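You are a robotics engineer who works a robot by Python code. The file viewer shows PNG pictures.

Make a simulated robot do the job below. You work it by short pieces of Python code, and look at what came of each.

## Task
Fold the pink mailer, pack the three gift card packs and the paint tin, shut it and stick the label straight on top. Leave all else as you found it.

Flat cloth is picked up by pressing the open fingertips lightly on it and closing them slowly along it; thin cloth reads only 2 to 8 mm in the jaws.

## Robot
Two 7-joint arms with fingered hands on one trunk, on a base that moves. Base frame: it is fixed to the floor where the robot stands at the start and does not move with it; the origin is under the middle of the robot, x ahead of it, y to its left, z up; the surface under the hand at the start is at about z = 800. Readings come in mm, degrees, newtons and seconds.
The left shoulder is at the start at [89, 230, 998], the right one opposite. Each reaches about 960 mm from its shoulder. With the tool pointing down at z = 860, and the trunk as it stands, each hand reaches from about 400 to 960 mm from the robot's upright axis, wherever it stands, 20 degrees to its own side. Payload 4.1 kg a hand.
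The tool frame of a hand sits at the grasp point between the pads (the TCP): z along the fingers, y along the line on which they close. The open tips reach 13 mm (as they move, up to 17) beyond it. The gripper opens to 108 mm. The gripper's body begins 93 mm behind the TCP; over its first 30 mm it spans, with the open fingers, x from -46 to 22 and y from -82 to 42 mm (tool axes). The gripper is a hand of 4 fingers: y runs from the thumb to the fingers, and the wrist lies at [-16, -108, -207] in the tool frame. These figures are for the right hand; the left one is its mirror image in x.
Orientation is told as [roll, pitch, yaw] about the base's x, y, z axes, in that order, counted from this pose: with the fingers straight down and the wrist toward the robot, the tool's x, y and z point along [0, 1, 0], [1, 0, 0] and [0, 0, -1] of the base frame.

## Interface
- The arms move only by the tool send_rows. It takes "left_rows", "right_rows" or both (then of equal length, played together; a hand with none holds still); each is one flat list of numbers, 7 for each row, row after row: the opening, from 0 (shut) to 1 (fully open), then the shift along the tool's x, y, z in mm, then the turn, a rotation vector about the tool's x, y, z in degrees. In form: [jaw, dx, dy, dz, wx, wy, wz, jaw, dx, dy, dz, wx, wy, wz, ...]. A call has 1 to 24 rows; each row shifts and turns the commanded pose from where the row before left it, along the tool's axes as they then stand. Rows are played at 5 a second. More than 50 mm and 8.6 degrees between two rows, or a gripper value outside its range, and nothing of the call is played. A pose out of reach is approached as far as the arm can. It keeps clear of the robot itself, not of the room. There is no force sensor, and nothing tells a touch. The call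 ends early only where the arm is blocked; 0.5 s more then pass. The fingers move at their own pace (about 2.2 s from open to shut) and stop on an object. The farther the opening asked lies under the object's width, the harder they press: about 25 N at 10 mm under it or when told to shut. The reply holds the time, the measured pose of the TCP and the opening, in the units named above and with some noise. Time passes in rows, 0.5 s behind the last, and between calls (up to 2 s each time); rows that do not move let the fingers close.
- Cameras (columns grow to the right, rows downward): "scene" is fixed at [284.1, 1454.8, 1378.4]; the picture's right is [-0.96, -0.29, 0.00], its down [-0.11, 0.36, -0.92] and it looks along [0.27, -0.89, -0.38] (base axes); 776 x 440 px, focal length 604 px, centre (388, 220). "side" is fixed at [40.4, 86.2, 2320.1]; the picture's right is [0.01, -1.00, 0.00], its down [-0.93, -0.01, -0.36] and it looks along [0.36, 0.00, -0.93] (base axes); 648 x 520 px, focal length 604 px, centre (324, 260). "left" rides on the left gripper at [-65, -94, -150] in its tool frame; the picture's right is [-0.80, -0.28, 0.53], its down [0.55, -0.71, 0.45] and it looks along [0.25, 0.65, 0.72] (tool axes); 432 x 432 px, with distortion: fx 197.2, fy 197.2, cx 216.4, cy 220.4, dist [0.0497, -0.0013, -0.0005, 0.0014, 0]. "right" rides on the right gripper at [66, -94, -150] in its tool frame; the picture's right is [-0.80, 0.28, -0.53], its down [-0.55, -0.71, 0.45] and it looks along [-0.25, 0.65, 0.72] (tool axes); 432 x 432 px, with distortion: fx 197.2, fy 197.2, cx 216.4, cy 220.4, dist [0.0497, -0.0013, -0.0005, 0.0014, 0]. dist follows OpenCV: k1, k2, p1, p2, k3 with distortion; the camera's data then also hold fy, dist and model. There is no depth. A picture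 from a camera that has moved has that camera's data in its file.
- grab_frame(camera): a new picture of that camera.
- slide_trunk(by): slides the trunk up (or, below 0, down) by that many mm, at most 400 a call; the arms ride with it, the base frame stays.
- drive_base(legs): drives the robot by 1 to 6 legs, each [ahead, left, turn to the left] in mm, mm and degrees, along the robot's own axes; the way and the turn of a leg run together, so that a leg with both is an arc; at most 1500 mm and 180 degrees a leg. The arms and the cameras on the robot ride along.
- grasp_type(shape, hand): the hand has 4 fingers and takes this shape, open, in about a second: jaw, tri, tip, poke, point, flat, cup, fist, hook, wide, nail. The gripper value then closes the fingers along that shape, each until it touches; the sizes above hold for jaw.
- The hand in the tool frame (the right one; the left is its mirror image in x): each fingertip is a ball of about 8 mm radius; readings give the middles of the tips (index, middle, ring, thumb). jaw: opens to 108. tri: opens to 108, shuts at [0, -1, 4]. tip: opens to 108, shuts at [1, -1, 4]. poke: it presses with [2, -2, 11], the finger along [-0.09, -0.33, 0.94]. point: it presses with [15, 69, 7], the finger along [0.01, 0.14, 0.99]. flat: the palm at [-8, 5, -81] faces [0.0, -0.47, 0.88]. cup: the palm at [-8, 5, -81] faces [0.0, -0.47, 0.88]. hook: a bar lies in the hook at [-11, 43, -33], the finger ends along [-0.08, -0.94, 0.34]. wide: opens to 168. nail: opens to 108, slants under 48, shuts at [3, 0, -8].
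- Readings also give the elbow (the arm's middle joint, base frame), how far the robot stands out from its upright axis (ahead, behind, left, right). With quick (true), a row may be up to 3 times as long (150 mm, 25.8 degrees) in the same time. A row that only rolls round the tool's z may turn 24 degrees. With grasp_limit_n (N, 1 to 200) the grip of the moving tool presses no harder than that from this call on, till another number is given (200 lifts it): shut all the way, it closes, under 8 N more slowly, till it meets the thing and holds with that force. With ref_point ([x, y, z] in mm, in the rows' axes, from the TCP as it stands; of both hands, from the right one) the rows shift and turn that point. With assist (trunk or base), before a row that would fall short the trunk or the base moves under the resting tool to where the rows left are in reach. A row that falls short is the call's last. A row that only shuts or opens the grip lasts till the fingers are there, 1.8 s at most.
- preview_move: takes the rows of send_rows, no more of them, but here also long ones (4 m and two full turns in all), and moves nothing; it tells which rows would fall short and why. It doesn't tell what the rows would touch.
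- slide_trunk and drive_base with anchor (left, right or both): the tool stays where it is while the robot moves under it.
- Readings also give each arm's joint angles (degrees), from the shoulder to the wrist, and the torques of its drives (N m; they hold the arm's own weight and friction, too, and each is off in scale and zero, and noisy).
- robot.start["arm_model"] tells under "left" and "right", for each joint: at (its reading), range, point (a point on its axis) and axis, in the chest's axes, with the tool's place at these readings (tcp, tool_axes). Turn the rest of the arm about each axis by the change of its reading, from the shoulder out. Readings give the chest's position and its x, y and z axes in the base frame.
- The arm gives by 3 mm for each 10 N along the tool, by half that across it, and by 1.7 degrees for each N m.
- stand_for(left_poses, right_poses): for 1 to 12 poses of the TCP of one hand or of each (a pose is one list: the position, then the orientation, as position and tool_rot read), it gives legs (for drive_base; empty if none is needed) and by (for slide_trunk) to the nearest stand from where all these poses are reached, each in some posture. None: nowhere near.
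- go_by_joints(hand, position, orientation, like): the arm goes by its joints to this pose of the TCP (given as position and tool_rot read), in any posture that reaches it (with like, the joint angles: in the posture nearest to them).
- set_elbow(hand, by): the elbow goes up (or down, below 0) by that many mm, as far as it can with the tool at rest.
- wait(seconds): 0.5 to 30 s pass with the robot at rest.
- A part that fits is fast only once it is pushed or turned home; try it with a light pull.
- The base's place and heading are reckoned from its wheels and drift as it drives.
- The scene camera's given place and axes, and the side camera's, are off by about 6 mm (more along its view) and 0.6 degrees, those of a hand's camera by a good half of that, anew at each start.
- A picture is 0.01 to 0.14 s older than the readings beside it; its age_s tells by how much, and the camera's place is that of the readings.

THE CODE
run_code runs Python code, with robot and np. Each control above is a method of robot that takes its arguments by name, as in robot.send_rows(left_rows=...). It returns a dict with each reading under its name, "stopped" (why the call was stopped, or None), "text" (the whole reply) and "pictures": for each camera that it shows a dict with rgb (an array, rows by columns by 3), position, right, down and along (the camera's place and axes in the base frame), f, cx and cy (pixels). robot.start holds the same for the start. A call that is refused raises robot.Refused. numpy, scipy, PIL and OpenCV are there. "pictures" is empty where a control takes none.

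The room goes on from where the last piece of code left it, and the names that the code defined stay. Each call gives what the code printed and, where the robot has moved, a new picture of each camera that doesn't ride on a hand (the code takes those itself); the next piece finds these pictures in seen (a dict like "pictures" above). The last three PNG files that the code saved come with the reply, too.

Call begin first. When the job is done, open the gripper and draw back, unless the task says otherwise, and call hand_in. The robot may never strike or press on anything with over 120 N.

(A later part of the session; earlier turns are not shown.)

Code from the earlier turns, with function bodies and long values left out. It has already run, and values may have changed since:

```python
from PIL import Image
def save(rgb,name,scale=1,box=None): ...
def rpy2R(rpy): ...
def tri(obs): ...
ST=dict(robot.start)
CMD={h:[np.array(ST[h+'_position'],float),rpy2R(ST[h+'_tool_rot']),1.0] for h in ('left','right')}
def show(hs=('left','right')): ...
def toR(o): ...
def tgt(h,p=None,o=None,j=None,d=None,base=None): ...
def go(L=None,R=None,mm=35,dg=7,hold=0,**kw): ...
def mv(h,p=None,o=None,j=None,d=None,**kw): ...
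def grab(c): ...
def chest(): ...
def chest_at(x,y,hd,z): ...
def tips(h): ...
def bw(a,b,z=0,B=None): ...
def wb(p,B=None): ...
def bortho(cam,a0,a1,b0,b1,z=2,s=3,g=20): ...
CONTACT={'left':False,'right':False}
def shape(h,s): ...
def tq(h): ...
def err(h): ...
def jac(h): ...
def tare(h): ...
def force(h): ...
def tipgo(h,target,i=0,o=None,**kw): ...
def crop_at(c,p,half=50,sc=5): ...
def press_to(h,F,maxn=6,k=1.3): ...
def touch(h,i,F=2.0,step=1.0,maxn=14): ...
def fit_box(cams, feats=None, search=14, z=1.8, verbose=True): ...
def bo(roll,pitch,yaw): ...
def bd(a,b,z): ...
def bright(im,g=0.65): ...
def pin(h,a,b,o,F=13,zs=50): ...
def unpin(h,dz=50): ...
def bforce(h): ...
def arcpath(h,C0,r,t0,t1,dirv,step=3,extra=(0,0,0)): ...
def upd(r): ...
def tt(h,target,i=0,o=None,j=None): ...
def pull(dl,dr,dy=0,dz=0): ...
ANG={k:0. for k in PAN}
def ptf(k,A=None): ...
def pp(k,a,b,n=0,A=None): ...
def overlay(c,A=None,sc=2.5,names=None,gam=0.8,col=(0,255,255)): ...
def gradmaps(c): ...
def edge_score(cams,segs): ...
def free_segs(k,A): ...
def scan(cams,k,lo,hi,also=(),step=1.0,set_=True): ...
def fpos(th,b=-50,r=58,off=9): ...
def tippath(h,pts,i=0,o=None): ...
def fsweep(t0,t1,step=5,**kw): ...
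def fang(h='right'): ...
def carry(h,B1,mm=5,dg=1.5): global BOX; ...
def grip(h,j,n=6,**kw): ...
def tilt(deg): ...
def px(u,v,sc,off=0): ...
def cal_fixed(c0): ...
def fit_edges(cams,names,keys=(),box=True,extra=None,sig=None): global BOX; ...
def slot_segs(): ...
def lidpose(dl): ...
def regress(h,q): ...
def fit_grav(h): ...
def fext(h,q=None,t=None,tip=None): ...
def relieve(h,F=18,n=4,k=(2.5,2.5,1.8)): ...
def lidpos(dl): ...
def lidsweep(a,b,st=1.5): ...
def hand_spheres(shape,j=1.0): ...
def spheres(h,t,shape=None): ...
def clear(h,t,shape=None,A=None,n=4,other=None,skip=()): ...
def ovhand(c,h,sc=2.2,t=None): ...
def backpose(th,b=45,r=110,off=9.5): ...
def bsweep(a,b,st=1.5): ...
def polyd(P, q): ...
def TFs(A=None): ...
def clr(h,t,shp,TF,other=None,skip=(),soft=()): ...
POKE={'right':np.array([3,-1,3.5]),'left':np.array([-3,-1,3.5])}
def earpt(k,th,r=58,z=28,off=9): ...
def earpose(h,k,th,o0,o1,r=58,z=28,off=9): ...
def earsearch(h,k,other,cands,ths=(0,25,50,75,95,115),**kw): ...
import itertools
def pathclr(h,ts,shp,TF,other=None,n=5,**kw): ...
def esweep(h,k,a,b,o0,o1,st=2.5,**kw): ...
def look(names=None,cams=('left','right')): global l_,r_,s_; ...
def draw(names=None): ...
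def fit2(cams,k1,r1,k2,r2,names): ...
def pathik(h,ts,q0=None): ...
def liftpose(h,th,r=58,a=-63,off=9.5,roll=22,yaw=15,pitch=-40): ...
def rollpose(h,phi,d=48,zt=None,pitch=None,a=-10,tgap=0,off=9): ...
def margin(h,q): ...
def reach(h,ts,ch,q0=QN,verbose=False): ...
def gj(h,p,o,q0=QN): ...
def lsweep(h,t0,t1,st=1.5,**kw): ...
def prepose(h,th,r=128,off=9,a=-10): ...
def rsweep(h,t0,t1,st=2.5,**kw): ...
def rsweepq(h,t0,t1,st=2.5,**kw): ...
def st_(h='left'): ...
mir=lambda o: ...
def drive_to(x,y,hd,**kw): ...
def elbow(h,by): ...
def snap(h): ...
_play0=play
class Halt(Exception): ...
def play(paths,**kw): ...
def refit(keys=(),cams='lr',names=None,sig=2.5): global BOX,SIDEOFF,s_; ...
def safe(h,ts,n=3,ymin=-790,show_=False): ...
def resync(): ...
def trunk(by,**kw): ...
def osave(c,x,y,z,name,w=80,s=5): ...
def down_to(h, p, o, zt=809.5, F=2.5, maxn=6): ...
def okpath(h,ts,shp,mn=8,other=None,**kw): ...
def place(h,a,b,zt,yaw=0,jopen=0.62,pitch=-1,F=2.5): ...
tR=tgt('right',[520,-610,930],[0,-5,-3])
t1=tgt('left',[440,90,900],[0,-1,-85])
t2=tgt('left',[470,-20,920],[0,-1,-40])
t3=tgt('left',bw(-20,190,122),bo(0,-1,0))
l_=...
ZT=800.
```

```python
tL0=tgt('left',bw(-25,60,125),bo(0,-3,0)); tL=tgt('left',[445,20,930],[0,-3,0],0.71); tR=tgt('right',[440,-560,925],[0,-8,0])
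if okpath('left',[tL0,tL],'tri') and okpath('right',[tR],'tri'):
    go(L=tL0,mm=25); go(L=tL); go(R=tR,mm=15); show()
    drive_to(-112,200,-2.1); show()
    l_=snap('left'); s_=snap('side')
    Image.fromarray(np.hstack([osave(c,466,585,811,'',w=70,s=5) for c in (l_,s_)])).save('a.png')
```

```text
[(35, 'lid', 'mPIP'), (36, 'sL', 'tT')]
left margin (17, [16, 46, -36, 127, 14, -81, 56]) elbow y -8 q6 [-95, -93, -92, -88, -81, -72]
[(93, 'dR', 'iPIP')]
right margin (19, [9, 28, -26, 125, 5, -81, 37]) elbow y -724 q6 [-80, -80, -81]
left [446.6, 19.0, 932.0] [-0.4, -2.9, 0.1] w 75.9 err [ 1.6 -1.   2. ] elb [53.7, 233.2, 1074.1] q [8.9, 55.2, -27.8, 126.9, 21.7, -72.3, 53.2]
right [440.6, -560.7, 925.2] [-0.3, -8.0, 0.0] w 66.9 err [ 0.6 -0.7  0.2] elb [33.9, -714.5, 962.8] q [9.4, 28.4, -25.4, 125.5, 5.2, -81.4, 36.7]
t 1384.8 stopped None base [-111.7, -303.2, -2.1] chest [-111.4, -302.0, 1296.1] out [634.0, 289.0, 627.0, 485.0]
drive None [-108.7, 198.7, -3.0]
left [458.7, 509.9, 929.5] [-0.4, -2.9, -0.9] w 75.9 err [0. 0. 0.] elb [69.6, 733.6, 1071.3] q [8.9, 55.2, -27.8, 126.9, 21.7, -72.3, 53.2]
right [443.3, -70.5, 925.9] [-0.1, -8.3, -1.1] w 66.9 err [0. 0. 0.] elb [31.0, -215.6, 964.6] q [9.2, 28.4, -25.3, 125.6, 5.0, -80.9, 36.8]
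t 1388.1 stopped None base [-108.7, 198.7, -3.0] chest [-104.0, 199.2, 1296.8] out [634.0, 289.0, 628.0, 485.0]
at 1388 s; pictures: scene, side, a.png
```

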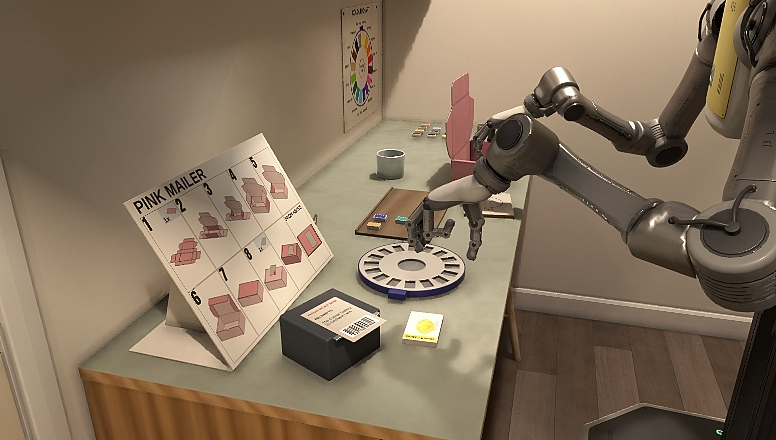

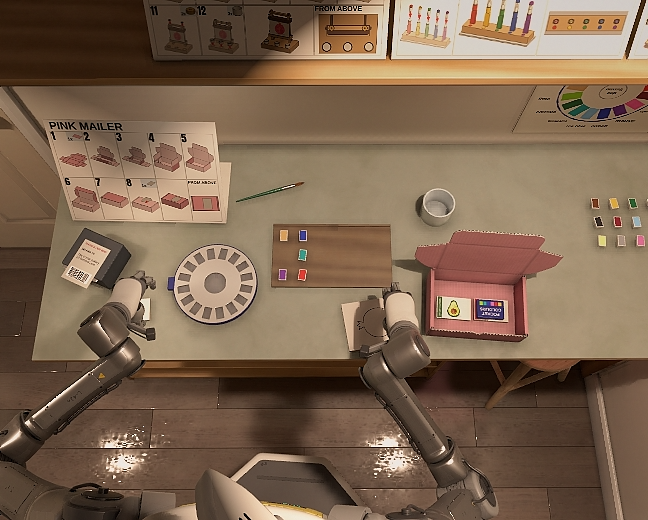

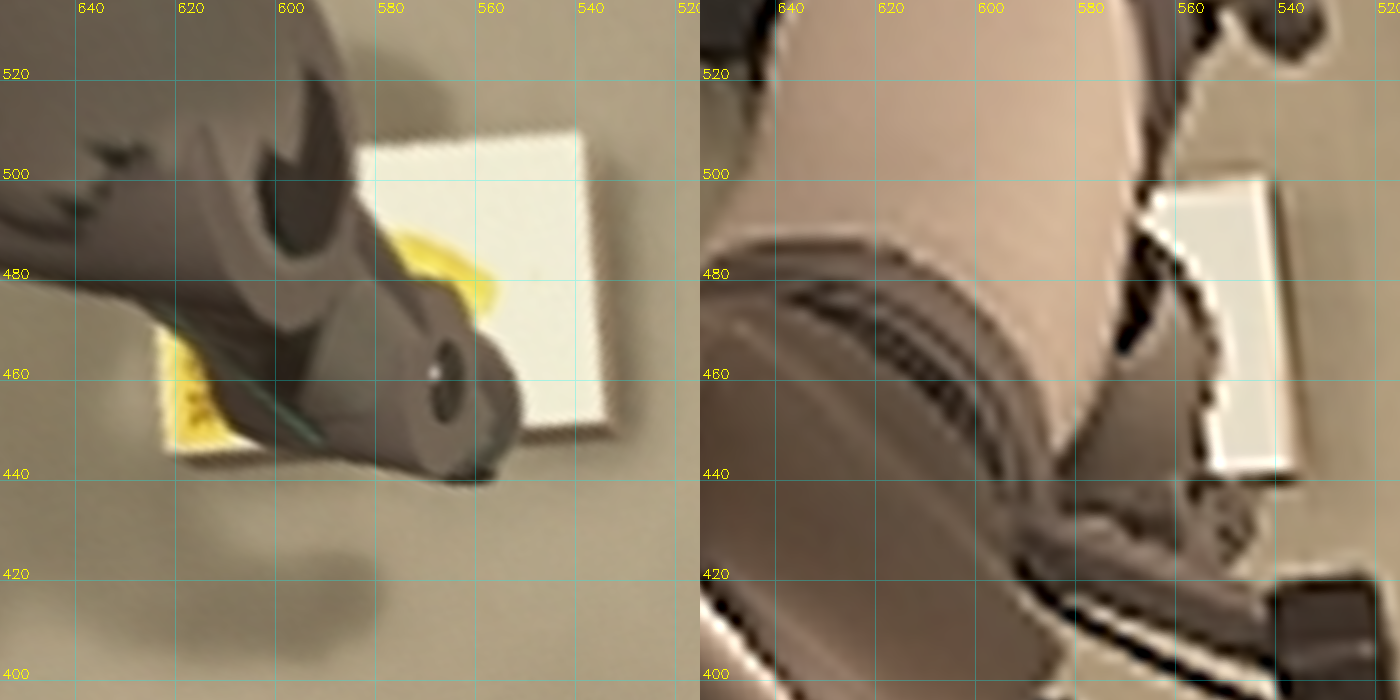

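```python
views=[tgt('left',[470,640,960],[0,-8,0]),tgt('left',[500,760,965],[0,-10,-10]),tgt('left',[440,800,905],[0,-30,-20])]
LV=[]
if safe('left',views):
    for t in views:
        go(L=t); go(L=t); LV.append(snap('left'))
    show()
    Image.fromarray(np.hstack([bright(c['rgb'],0.8) for c in LV[1:]])).resize((1728,864),Image.LANCZOS).save('b.png')
    s_=snap('side'); sc_=grab('scene')
    save(bright(sc_['rgb'],0.8),'a.png',8,(270,270,400,390))
```

```text
left margin (19, [6, 59, -23, 125, 24, -67, 51]) elbow y 0 q6 [-66, -60, -54, -45, -37, -31, -18, -23, -35]
left [437.7, 800.7, 904.0] [0.0, -30.1, -20.2] w 76.1 err [-2.3  0.7 -1. ] elb [-55.2, 771.5, 1119.7] q [-15.9, 61.4, 12.3, 89.7, 115.9, -32.5, -59.7]
right [443.1, -71.7, 925.7] [-0.1, -8.3, -1.0] w 66.9 err [-0.2 -1.2 -0.2] elb [30.6, -218.8, 964.0] q [9.1, 28.4, -25.3, 125.4, 5.0, -80.7, 36.7]
t 1394.1 stopped None base [-108.8, 198.6, -3.0] chest [-104.7, 198.6, 1297.0] out [634.0, 289.0, 764.0, 485.0]
at 1394 s; pictures: scene, side, b.png, a.png
```

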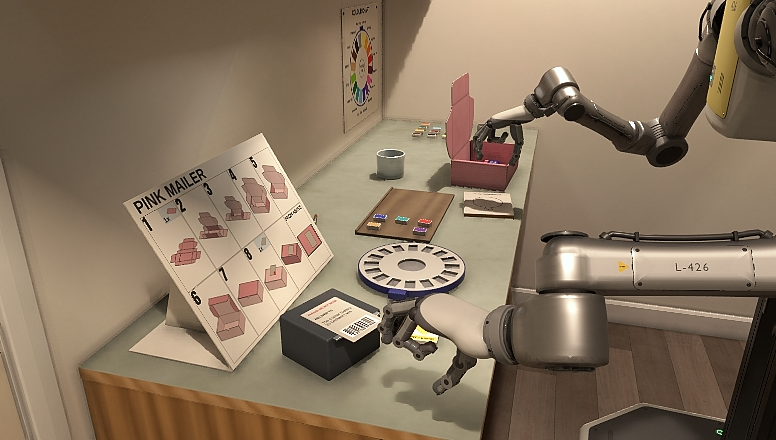

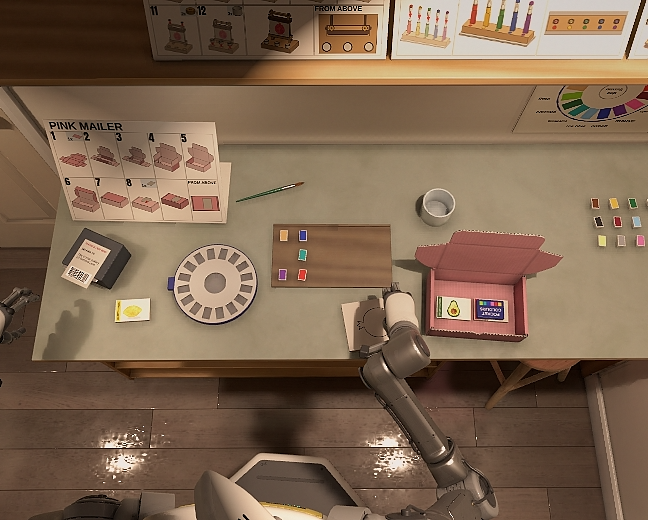

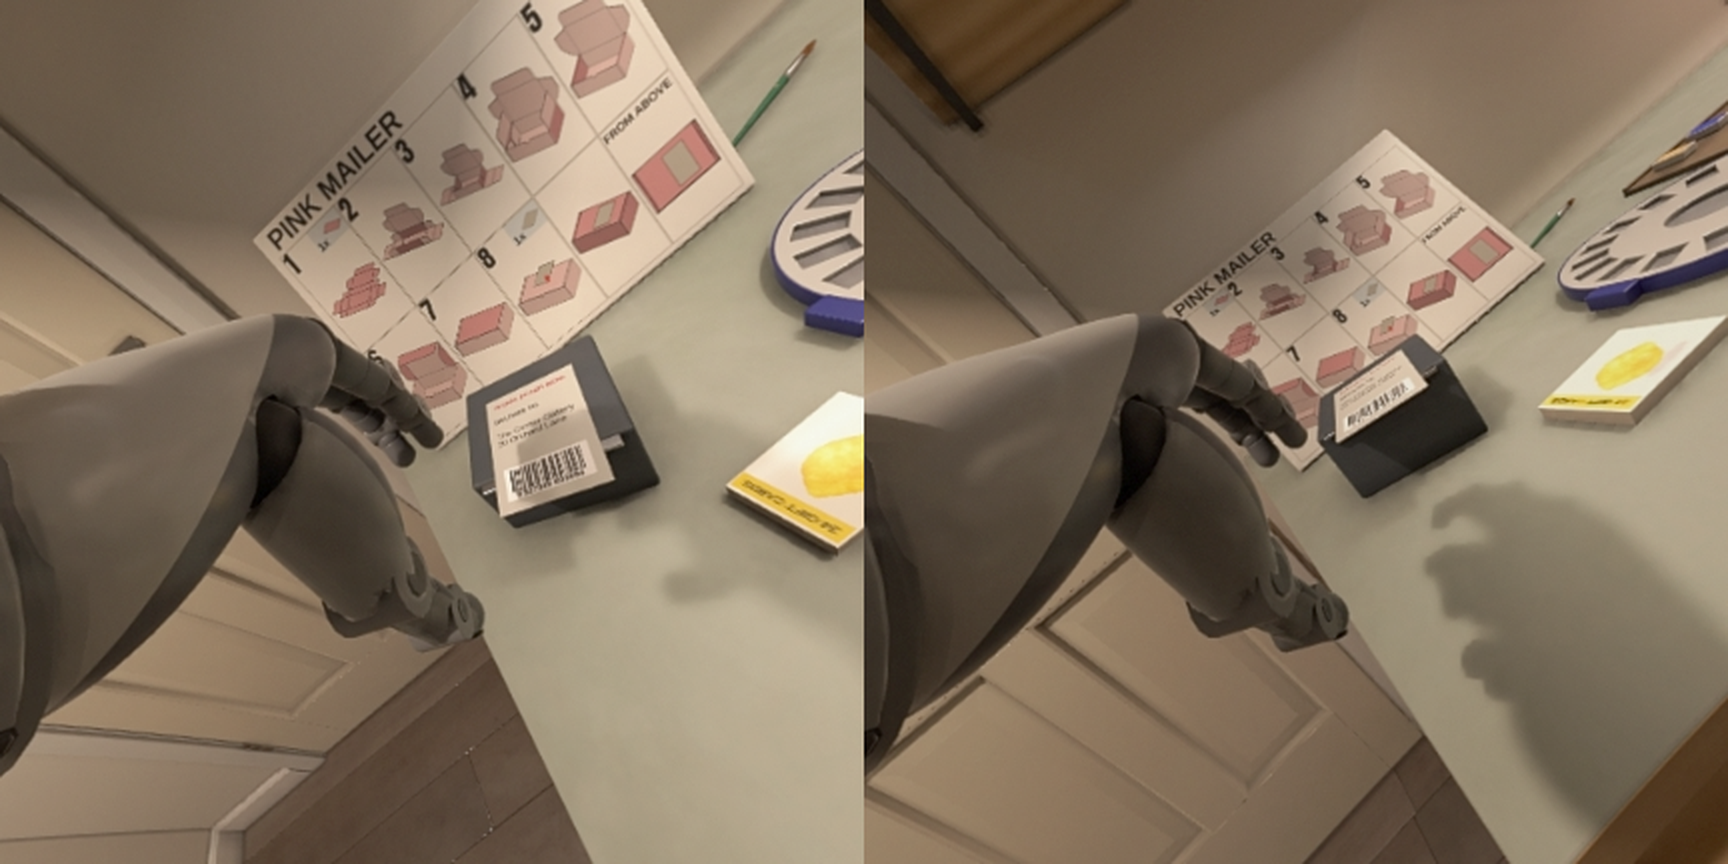

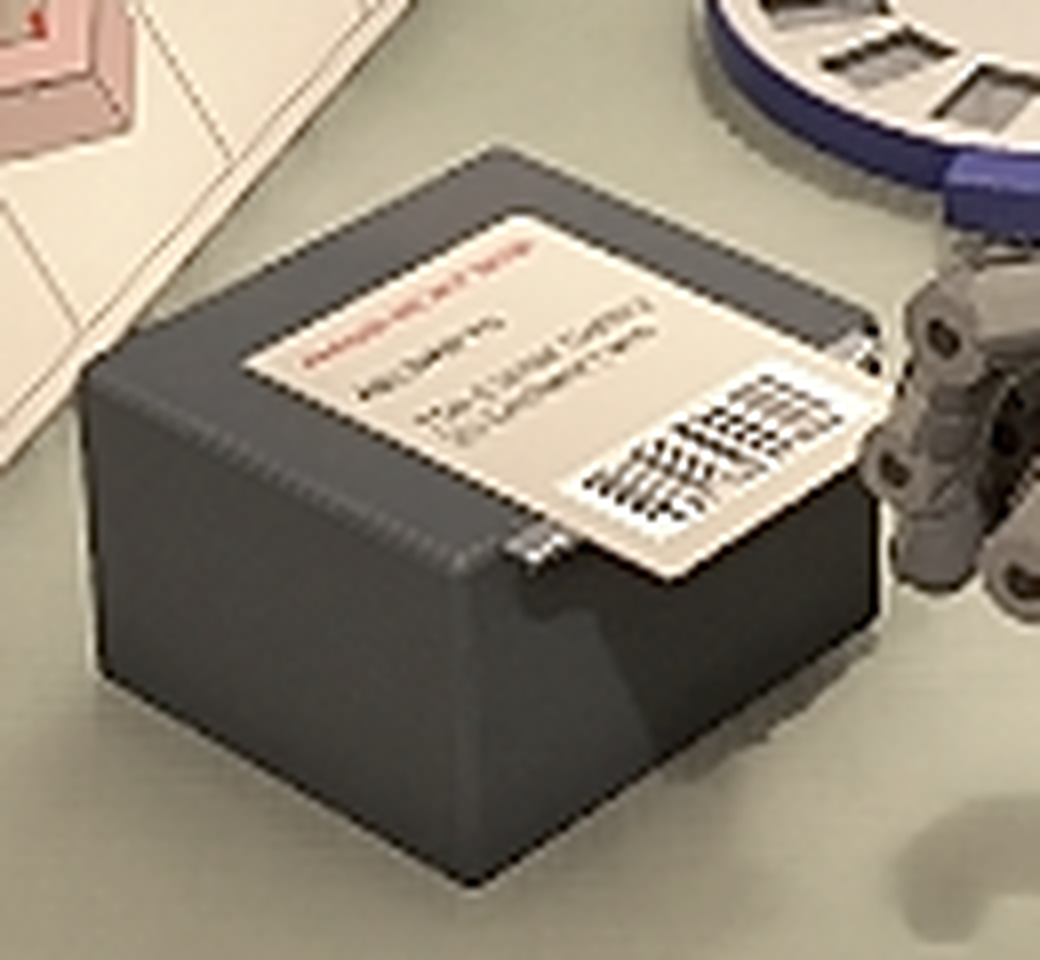

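```python
A_=[(486,403),(567,362),(612,481),(502,517)]; B_=[(1333,393),(1404,353),(1428,383),(1339,442)]
LC=[]
for a,b in zip(A_,B_):
    p=tri([(LV[1],(a[0]+.5)/2-.5,(a[1]+.5)/2-.5),(LV[2],(b[0]-864+.5)/2-.5,(b[1]+.5)/2-.5)]); print(p); LC.append(p)
t0=tgt('left',[450,720,940],[0,-10,-5]); t1=tgt('left',[476,600,915],[0,-2,4]); t2=tgt('left',[478,579.5,865],[0,-1,4],0.71)
if safe('left',[t0,t1,t2]):
    go(L=t0); go(L=t1); la=snap('left'); go(L=t2,mm=15); go(L=t2); lb=snap('left'); show()
    Image.fromarray(np.hstack([osave(c,478,580,811,'',w=70,s=5) for c in (la,lb)])).save('a.png')
```

```text
(array([652.8, 704. , 875.2]), [array([-0.3,  0.1]), array([ 0.3, -0.1])])
(array([634.7, 629.1, 864.9]), [array([ 1.3, -0.3]), array([-1. ,  0.4])])
(array([513.5, 681.9, 876.2]), [array([ 1.1, -0.2]), array([-0.8,  0.3])])
(array([546.1, 749.7, 873.1]), [array([ 0.3, -0.1]), array([-0.3,  0.1])])
left margin (27, [4, 43, -8, 117, 25, -75, 32]) elbow y 0 q6 [-30, -41, -54, -61, -68, -75, -73, -72, -71]
Traceback (most recent call last):
  File "code151", line 8, in <module>
    go(L=t0); go(L=t1); la=snap('left'); go(L=t2,mm=15); go(L=t2); lb=snap('left'); show()
                                         ~~^^^^^^^^^^^^
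  File "code4", line 49, in go
    return play({h:interp(CMD[h],t,n)+[t]*hold for h,t in T.items()},**kw)
  File "code128", line 20, in play
    ok=_play0({h:v[i:i+m] for h,v in paths.items()},**kw); i+=m
  File "code20", line 11, in play
    r=upd(robot.send_rows(**args,**kw))
          ~~~~~~~~~~~~~~~^^^^^^^^^^^^^
Refused: row 1 steps farther than a row can; nothing moved
at 1397 s; pictures: scene, side
```

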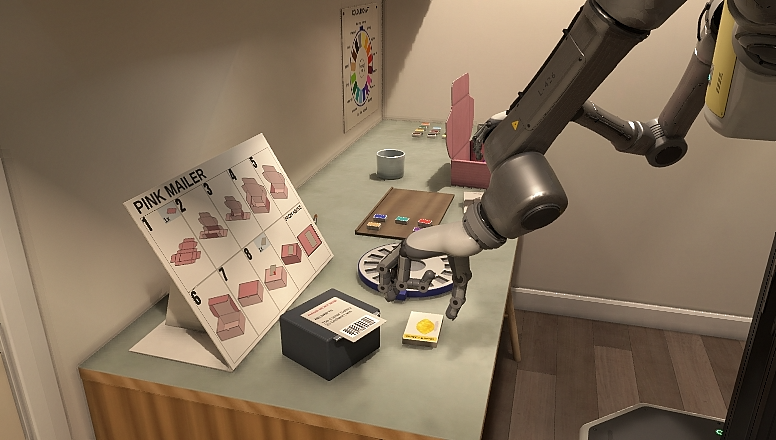

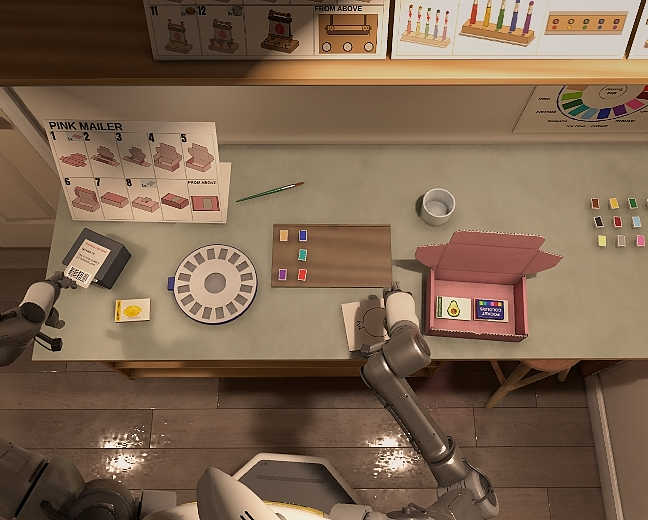

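```python
show(); print(ST['text'][:900])
```

```text
left [455.2, 700.1, 932.7] [-0.2, -8.9, -3.6] w 76.1 err [-20.8 100.1  17.7] elb [163.6, 750.8, 1424.8] q [99.9, 87.3, -146.1, 110.1, 164.8, 20.9, -47.8]
right [443.8, -72.4, 925.3] [-0.1, -8.2, -1.0] w 66.9 err [ 0.5 -1.9 -0.6] elb [31.4, -216.5, 961.8] q [9.0, 28.4, -25.3, 125.6, 4.9, -80.7, 36.7]
t 1396.9 stopped None base [-108.7, 198.5, -3.0] chest [-104.4, 196.8, 1297.9] out [634.0, 289.0, 649.0, 485.0]
time: 1396.9
left_position: [455.2, 700.1, 932.7]
left_tool_rot: [-0.2, -8.9, -3.6]
left_gripper_width: 76.1
left_shape: tri
left_fingertips: [[-8.8, 46.7, 4.7], [9.8, 46.1, 4.1], [26.6, -8.1, -60.5], [5.5, -45.8, 2.8]]
left_joint angles: [99.9, 87.3, -146.1, 110.1, 164.8, 20.9, -47.8]
left_joint torques: [16.95, -0.64, 5.87, -0.12, -0.73, 0.99, 0.22]
left_elbow: [163.6, 750.8, 1424.8]
left hand out of reach, approached as far as the arm can: row 1 (row 1: joint 3, 5 at its end (1 is at the shoulder); short by 11.0 mm and 2.0 degrees)
right_position: [443.8, -72.4, 925.3]
right_tool_rot: [-0.1, -8.2, -1.0]
right_gripper_width: 66.9
right_shape: tri
right_fingertips: [[8.8, 41.1, 4.2], [-8.9, 40.5, 3.9], [-26.9, -8.0, -60.1], [-3.3, -42.4, 3.4]]
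right_joint angles: [9.0, 28.4, -25.3, 125.6, 4.9, -80.7, 36.7]
right_joint torques: [11.07, 5.33, 5.25, 6.05, -1.19, 0.5, 0.03]
right_elbow: [31
at 1397 s; pictures: none, as the robot has not moved
```

```python
_play1=_play0
def _play0(paths,**kw):
    ok=_play1(paths,**kw)
    if 'out of reach' in ST['text']:
        resync(); raise Halt([l for l in ST['text'].split('\n') if 'out of reach' in l])
    return ok
resync(); trunk(100)
gj('left',[470,620,1030],[0,-5,0],q0=[5,35,-15,115,15,-75,30]); show()
trunk(-100)
t1=tgt('left',[476,600,915],[0,-2,4]); t2=tgt('left',[478,579.5,865],[0,-1,4],0.71)
if safe('left',[t1,t2]):
    go(L=t1); la=snap('left'); go(L=t2,mm=15); go(L=t2); lb=snap('left'); show()
    Image.fromarray(np.hstack([osave(c,478,580,811,'',w=70,s=5) for c in (la,lb)])).save('a.png')
```

```text
[  1.  43.  -2. 119.  29. -72.  25.] 0.0 [  27.  694. 1115.]
left [469.8, 619.4, 1029.5] [-0.2, -5.1, 0.2] w 76.1 err [0. 0. 0.] elb [26.2, 694.2, 1118.4] q [0.2, 43.5, -1.8, 119.1, 29.4, -71.3, 25.5]
right [443.9, -70.7, 1026.0] [-0.2, -8.3, -1.1] w 66.9 err [2.2 0.6 0.4] elb [31.1, -217.5, 1062.6] q [9.1, 28.4, -25.3, 125.6, 5.0, -80.9, 36.7]
t 1402.8 stopped None base [-108.8, 198.6, -3.0] chest [-103.9, 197.2, 1396.5] out [634.0, 289.0, 585.0, 485.0]
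left margin (26, [2, 42, -4, 118, 27, -73, 27]) elbow y 0 q6 [-72, -74, -75, -74, -73, -71]
left [477.5, 580.4, 865.0] [0.2, -1.4, 4.0] w 76.1 err [-0.5  0.9  0. ] elb [38.0, 650.4, 986.7] q [2.9, 36.4, -9.5, 112.6, 19.2, -71.5, 29.8]
right [442.6, -71.6, 924.5] [-0.2, -8.3, -1.1] w 66.9 err [-1.   0.1 -2.5] elb [30.2, -218.7, 964.4] q [9.0, 28.3, -25.3, 125.3, 4.8, -80.6, 36.6]
t 1407.2 stopped None base [-108.7, 198.6, -3.0] chest [-104.7, 197.4, 1299.1] out [639.0, 289.0, 543.0, 484.0]
at 1407 s; pictures: scene, side, a.png
```

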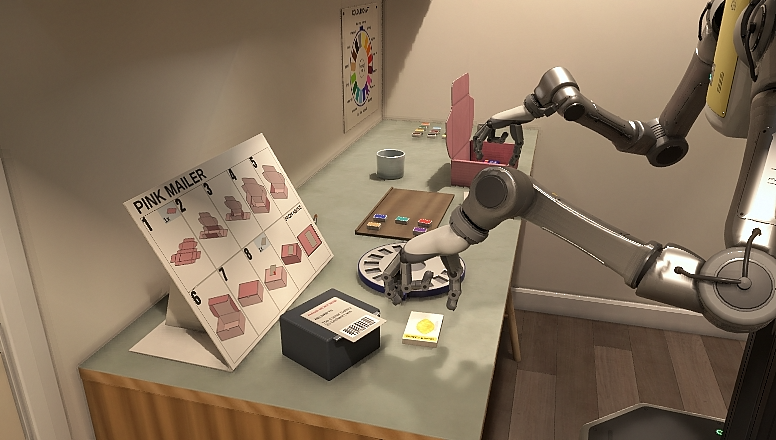

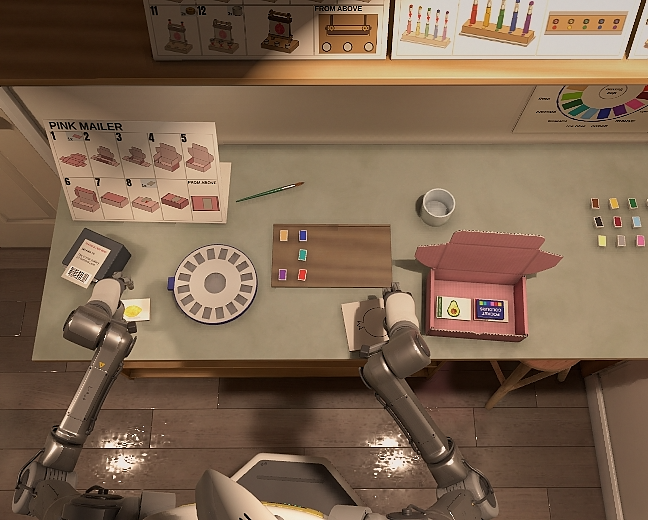

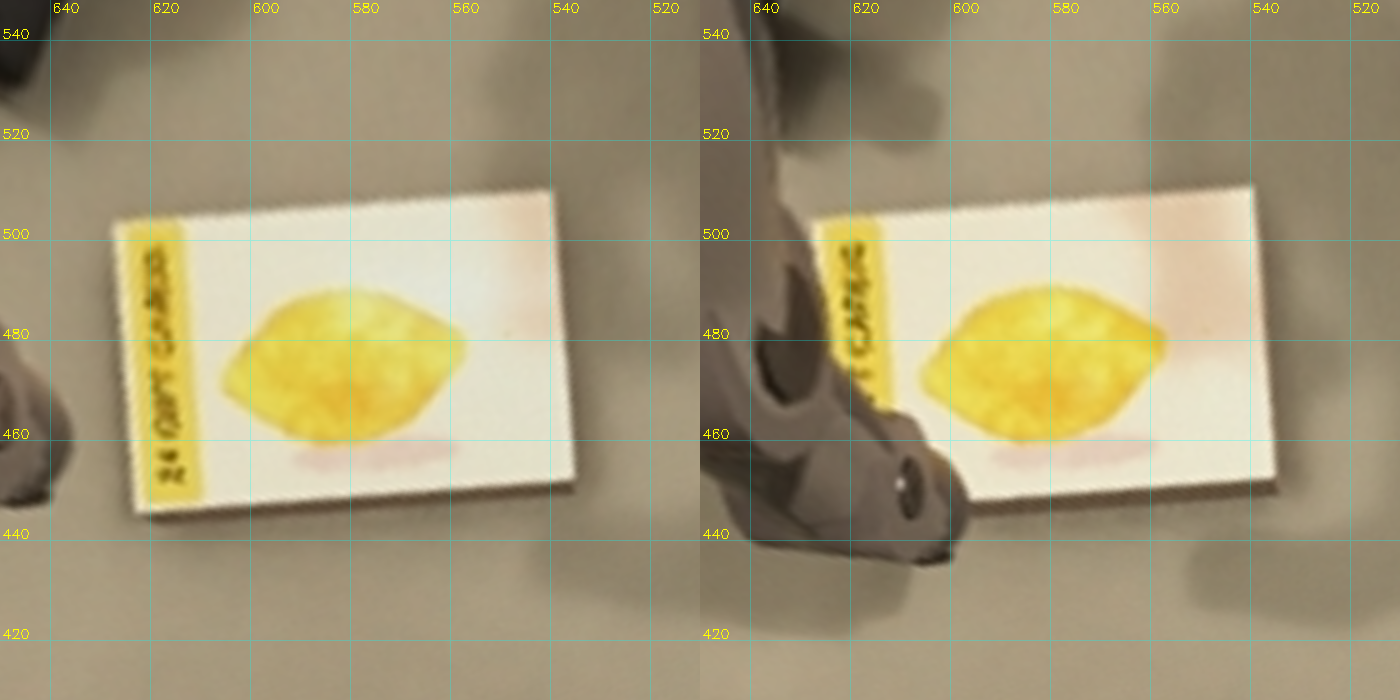

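```python
down_to('left',[478.5,580],[0,-1,4.3],zt=809,maxn=5)
mv('left',d=[0,0,0.9])
print(grip('left',0.4,grasp_limit_n=12), ST['left_fingertips'], fext('left',tip=0), tips('left')[0])
mv('left',d=[0,0,20],mm=5); print(ST['left_gripper_width']); CONTACT['left']=False
l_=snap('left'); save(bright(l_['rgb'],0.8),'a.png',4,(130,130,400,380))
```

```text
left 0 [-1.   0.5  1.4] [809.0, 809.5, 872.9, 808.8]
left 1 [-2.6  0.   3.7] [809.4, 810.0, 873.4, 809.3]
52.5 [[-9.8, 33.0, 3.5], [9.8, 32.8, 4.9], [26.4, -4.1, -70.7], [4.4, -36.1, 3.1]] [-1.4  0.8  3. ] [512.6 573.9 810.3]
52.8
at 1416 s; pictures: scene, side, a.png
```

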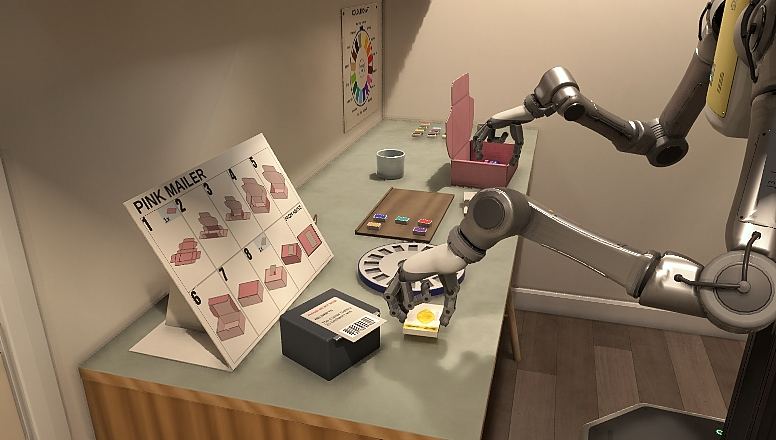

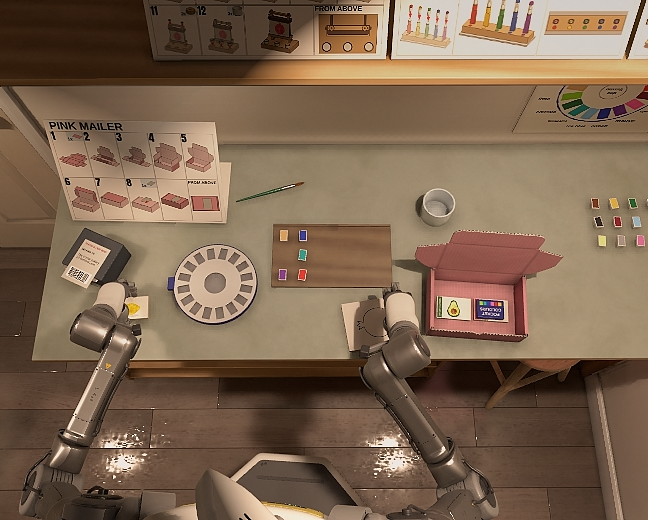

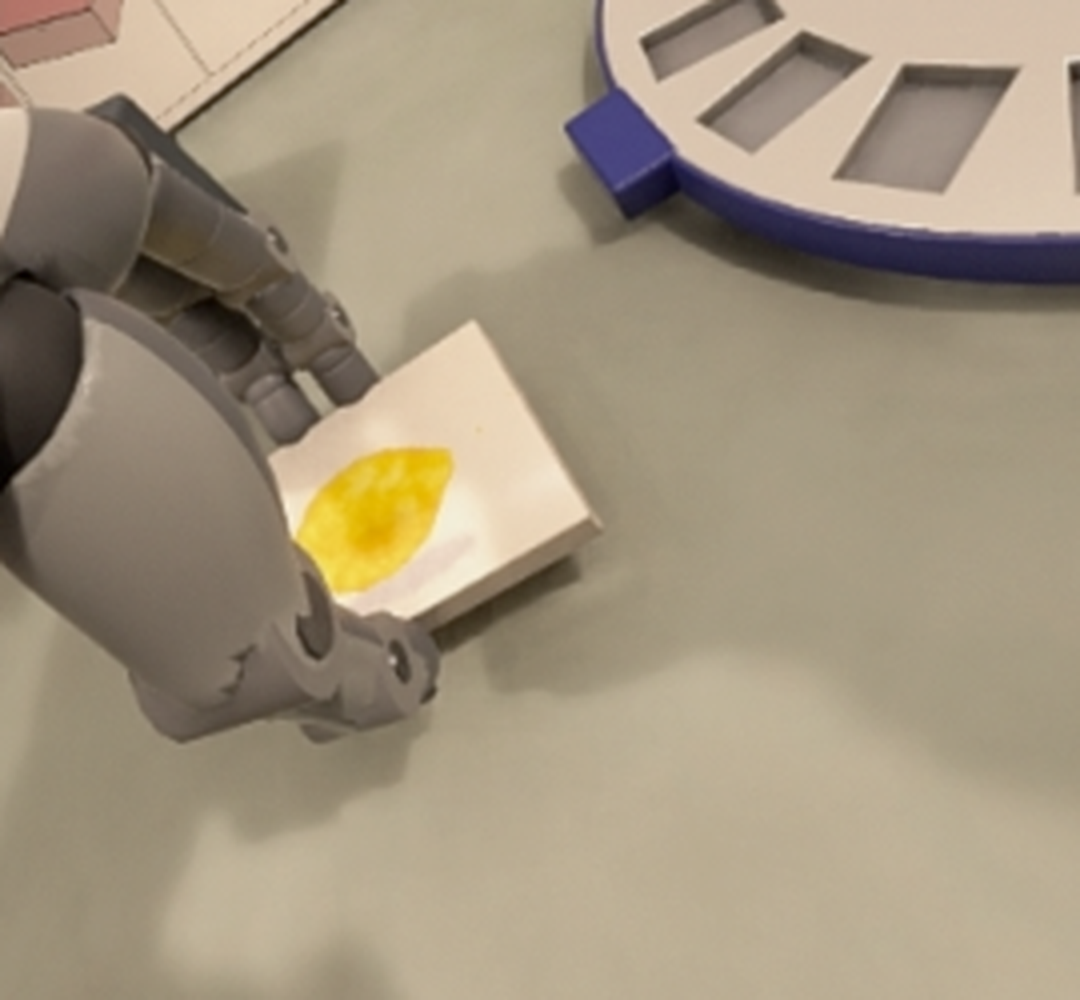

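```python
mv('left',d=[-5,-10,60],mm=12); mv('left',[455,480,928],[0,-2,-2],mm=20)
drive_to(-112,-275,-3.0); show()
refit(sig=5)
```

```text
drive None [-108.8, -270.6, -3.1]
left [452.7, 12.1, 928.0] [-0.1, -1.7, -2.4] w 52.2 err [0. 0. 0.] elb [58.6, 161.8, 981.4] q [6.8, 33.6, -15.8, 126.5, 16.4, -85.2, 33.3]
right [439.6, -539.6, 925.8] [-0.2, -8.3, -1.1] w 66.9 err [0. 0. 0.] elb [25.8, -684.9, 964.9] q [9.0, 28.3, -25.3, 125.4, 4.8, -80.6, 36.6]
t 1422.3 stopped None base [-108.8, -270.6, -3.1] chest [-108.0, -270.8, 1298.4] out [634.0, 289.0, 522.0, 485.0]
edgefit [ 488.2 -299.6   -3.1] {} 8.0
edgefit [ 490.5 -306.8   -3.6] {} 2.26
side offset change [ 2.3 -7.3  0. ]
at 1422 s; pictures: scene, side, a.png, b.png
```

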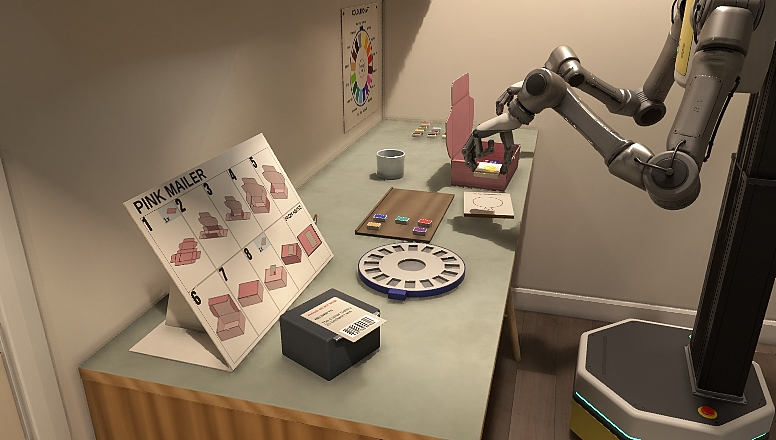

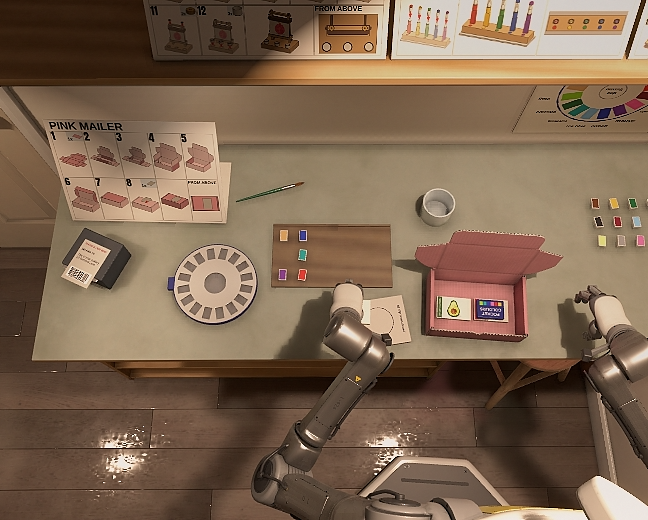

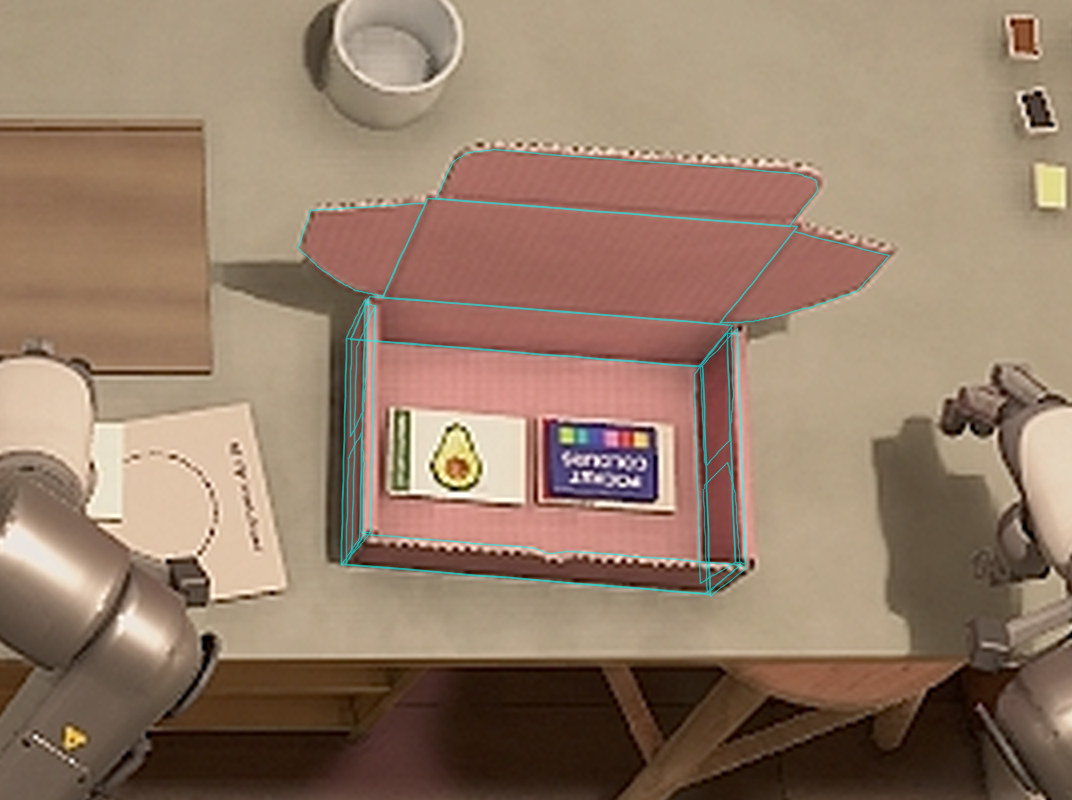

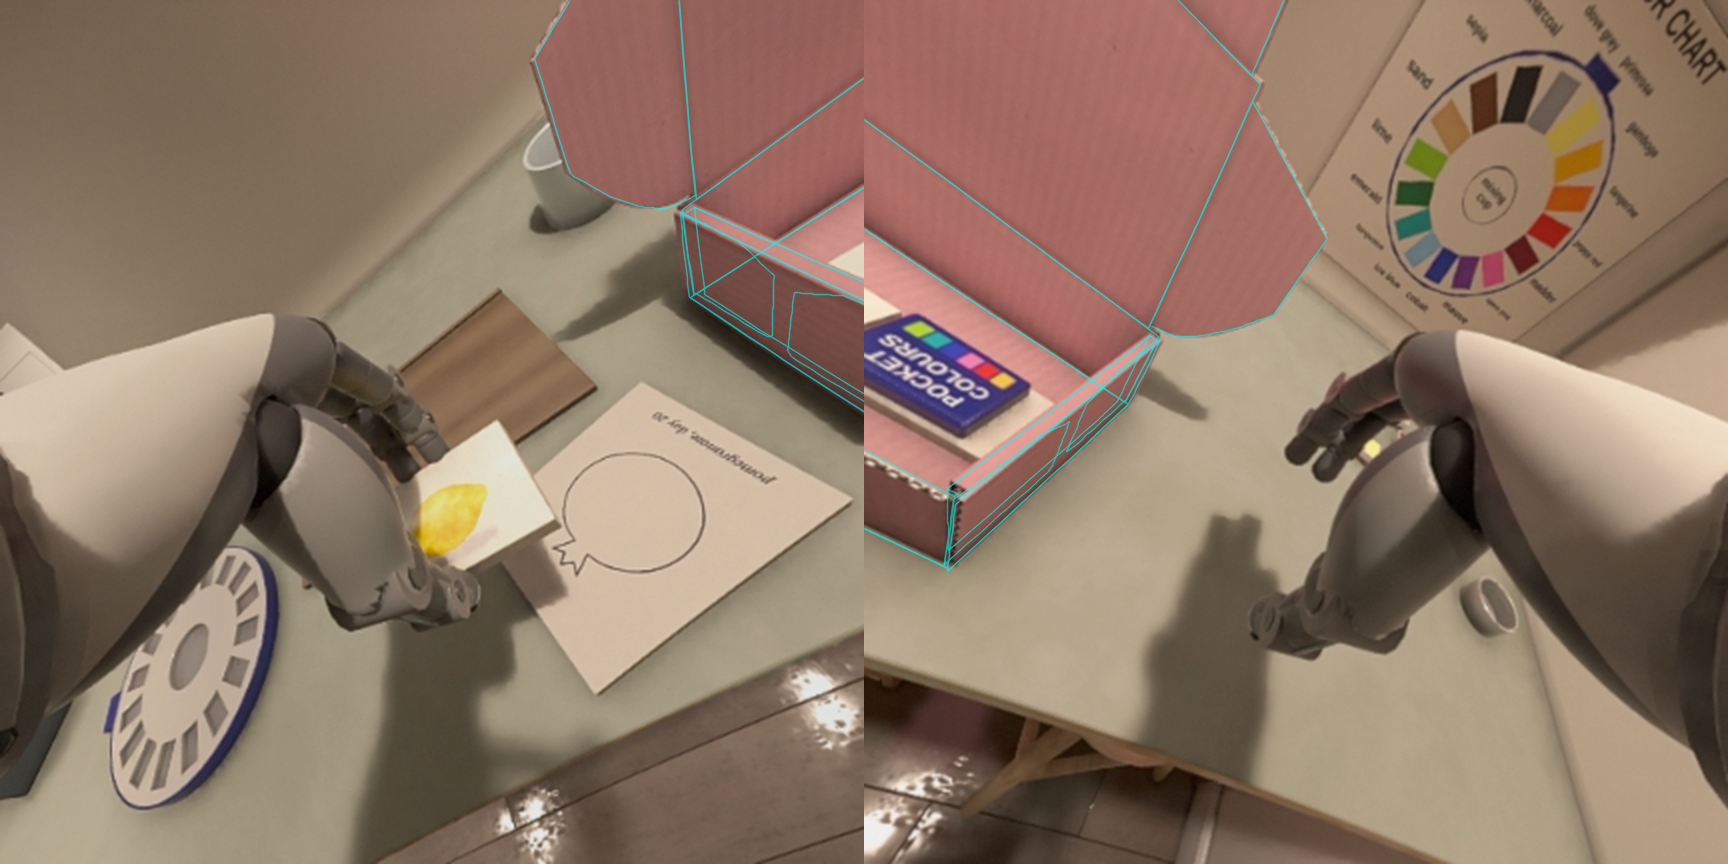

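```python
tL=tgt('left',bw(-20,190,125),bo(0,-2,0))
if okpath('left',[tL],'tri'): go(L=tL,mm=20)
place('left',2.5,47,822.5); show()
l_=snap('left'); Image.fromarray(np.array(bortho(l_,-80,80,-120,120,23,5,20))).save('b.png')
```

```text
[(52, 'dL', 'iPIP')]
left margin (20, [11, 30, -21, 124, 12, -87, 35]) elbow y 0 q6 [-87, -89, -90]
[(34, 'oL', 'tT'), (23, 'F', 'tMP')]
left margin (21, [26, 8, -40, 107, -5, -94, 47]) elbow y -24 q6 [-92, -93, -93, -89, -85, -81]
0 [ 0.7 -0.4  0.2] [824.8, 825.3, 898.8, 824.5]
1 [0.5 0.5 2.7] [823.4, 823.9, 897.4, 823.1]
left [487.5, -260.5, 916.3] [0.0, -1.2, -3.7] w 67.8 err [ 1.6 -1.  -1.7] elb [181.3, -0.4, 977.0] q [27.7, 12.6, -43.9, 108.5, -1.4, -93.6, 52.2]
right [441.0, -540.6, 925.3] [-0.1, -8.3, -1.1] w 66.9 err [ 1.4 -1.  -0.5] elb [27.2, -685.5, 962.7] q [8.9, 28.3, -25.3, 125.4, 4.8, -80.6, 36.6]
t 1438.5 stopped None base [-108.8, -270.6, -3.1] chest [-106.5, -272.7, 1298.2] out [671.0, 289.0, 356.0, 486.0]
at 1439 s; pictures: scene, side, b.png
```

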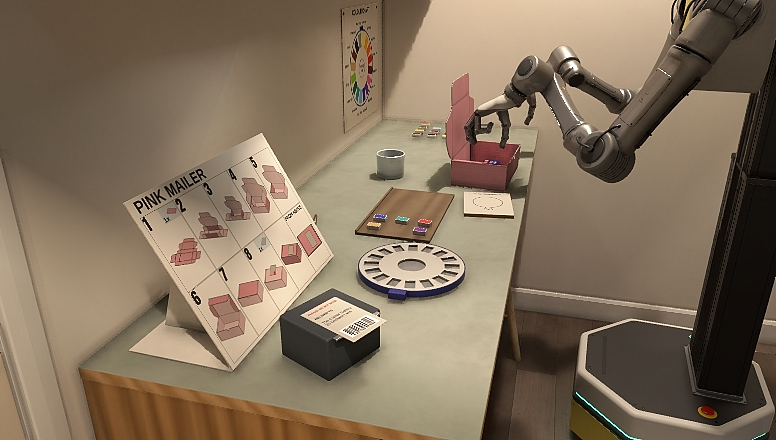

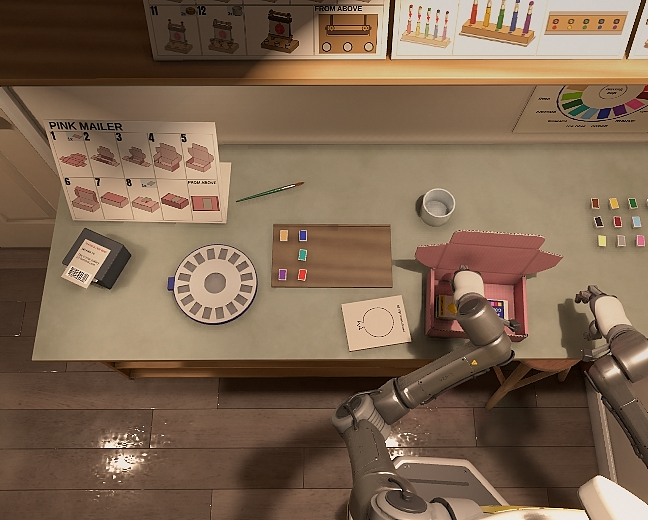

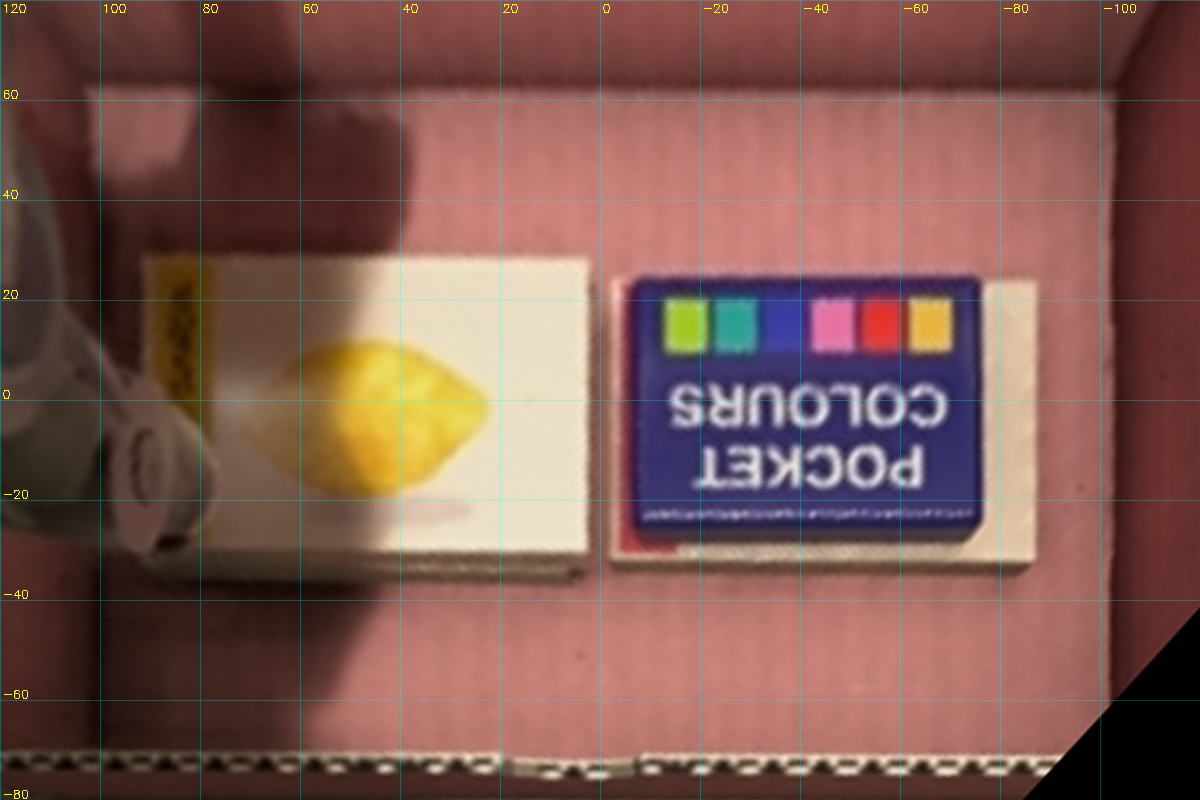

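```python
ANG['dL']=0;ANG['dR']=0; ANG['B']=87; ANG['lid']=1; ANG['F']=90
def flappose(h,d,o,s=74,w=50,off=9,dl=None):
    k='dL' if h=='left' else 'dR'; sb=1 if h=='left' else -1
    A=dict(ANG);A[k]=d
    A['lid']=(4+9*np.cos(np.radians(min(d,105))))*min(1,(d+8)/20) if dl is None else dl
    p=pp(k,150.5+s,sb*(107.3+w),-off,A); R=rpy2R(bo(*o))
    return [p-R@POKE[h],R,CMD[h][2]],A
pinL=tgt('left',bw(-1,10,14),bo(0,-1,0),0.76)
oth=spheres('left',pinL,'tri')
print(clr('left',pinL,'tri',TFs(),skip=[('base',n) for n in('iT','mT','tT')]+[('table',n) for n in('iT','mT','tT')]))
res=[]; ch=chest()
for o in itertools.product((0,20,35),(-45,-30),(30,45,60,75)):
    P=[flappose('right',d,o) for d in (-8,0,25,50,75,95,110)]
    cs=[clr('right',t,'poke',TFs(A),oth,skip=[('dR','iT')],soft=[('dR','iDIP',14),('dR','iPIP',6)]) for t,A in P]
    rr=reach('right',[P[i][0] for i in (0,3,6)],ch,q0=[20,10,0,80,85,-70,-60],verbose=True)
    res.append((round(min(cs)[0]),o,min(cs)[1:],rr[0],rr[1][0]))
for r in sorted(res,reverse=True)[:10]: print(r)
```

```text
(np.float64(6.302188595364353), 'F', 'tMP')
(9, (35, -45, 45), ('dR', 'iPIP'), 36, ([34, 18, 10, 64, 98, -79, -55], [194, -625, 1020]))
(7, (35, -30, 30), ('dR', 'iPIP'), 33, ([26, 15, 7, 86, 75, -68, -26], [151, -613, 985]))
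(6, (35, -45, 30), ('dR', 'iPIP'), 31, ([24, 14, 11, 83, 89, -64, -45], [135, -606, 974]))
(3, (35, -45, 60), ('dR', 'mPIP'), 17, ([55, 20, 14, 23, 94, -98, -75], [291, -614, 1132]))
(3, (20, -45, 60), ('dR', 'iPIP'), 33, ([36, 19, 8, 65, 96, -82, -62], [202, -630, 1029]))
(1, (35, -30, 45), ('dR', 'mPIP'), 37, ([35, 21, 4, 70, 89, -78, -39], [201, -636, 1030]))
(1, (20, -30, 45), ('dR', 'mPIP'), 36, ([29, 18, 3, 86, 74, -71, -35], [163, -624, 997]))
(0, (20, -45, 75), ('dR', 'rPIP'), 16, ([54, 21, 9, 29, 95, -99, -81], [287, -615, 1126]))
(0, (20, -45, 45), ('dR', 'iPIP'), 33, ([26, 16, 8, 83, 87, -67, -51], [144, -616, 982]))
(-1, (20, -30, 30), ('dR', 'iPIP'), 24, ([23, 8, 8, 97, 54, -67, -24], [130, -567, 963]))
at 1439 s; pictures: none, as the robot has not moved
```

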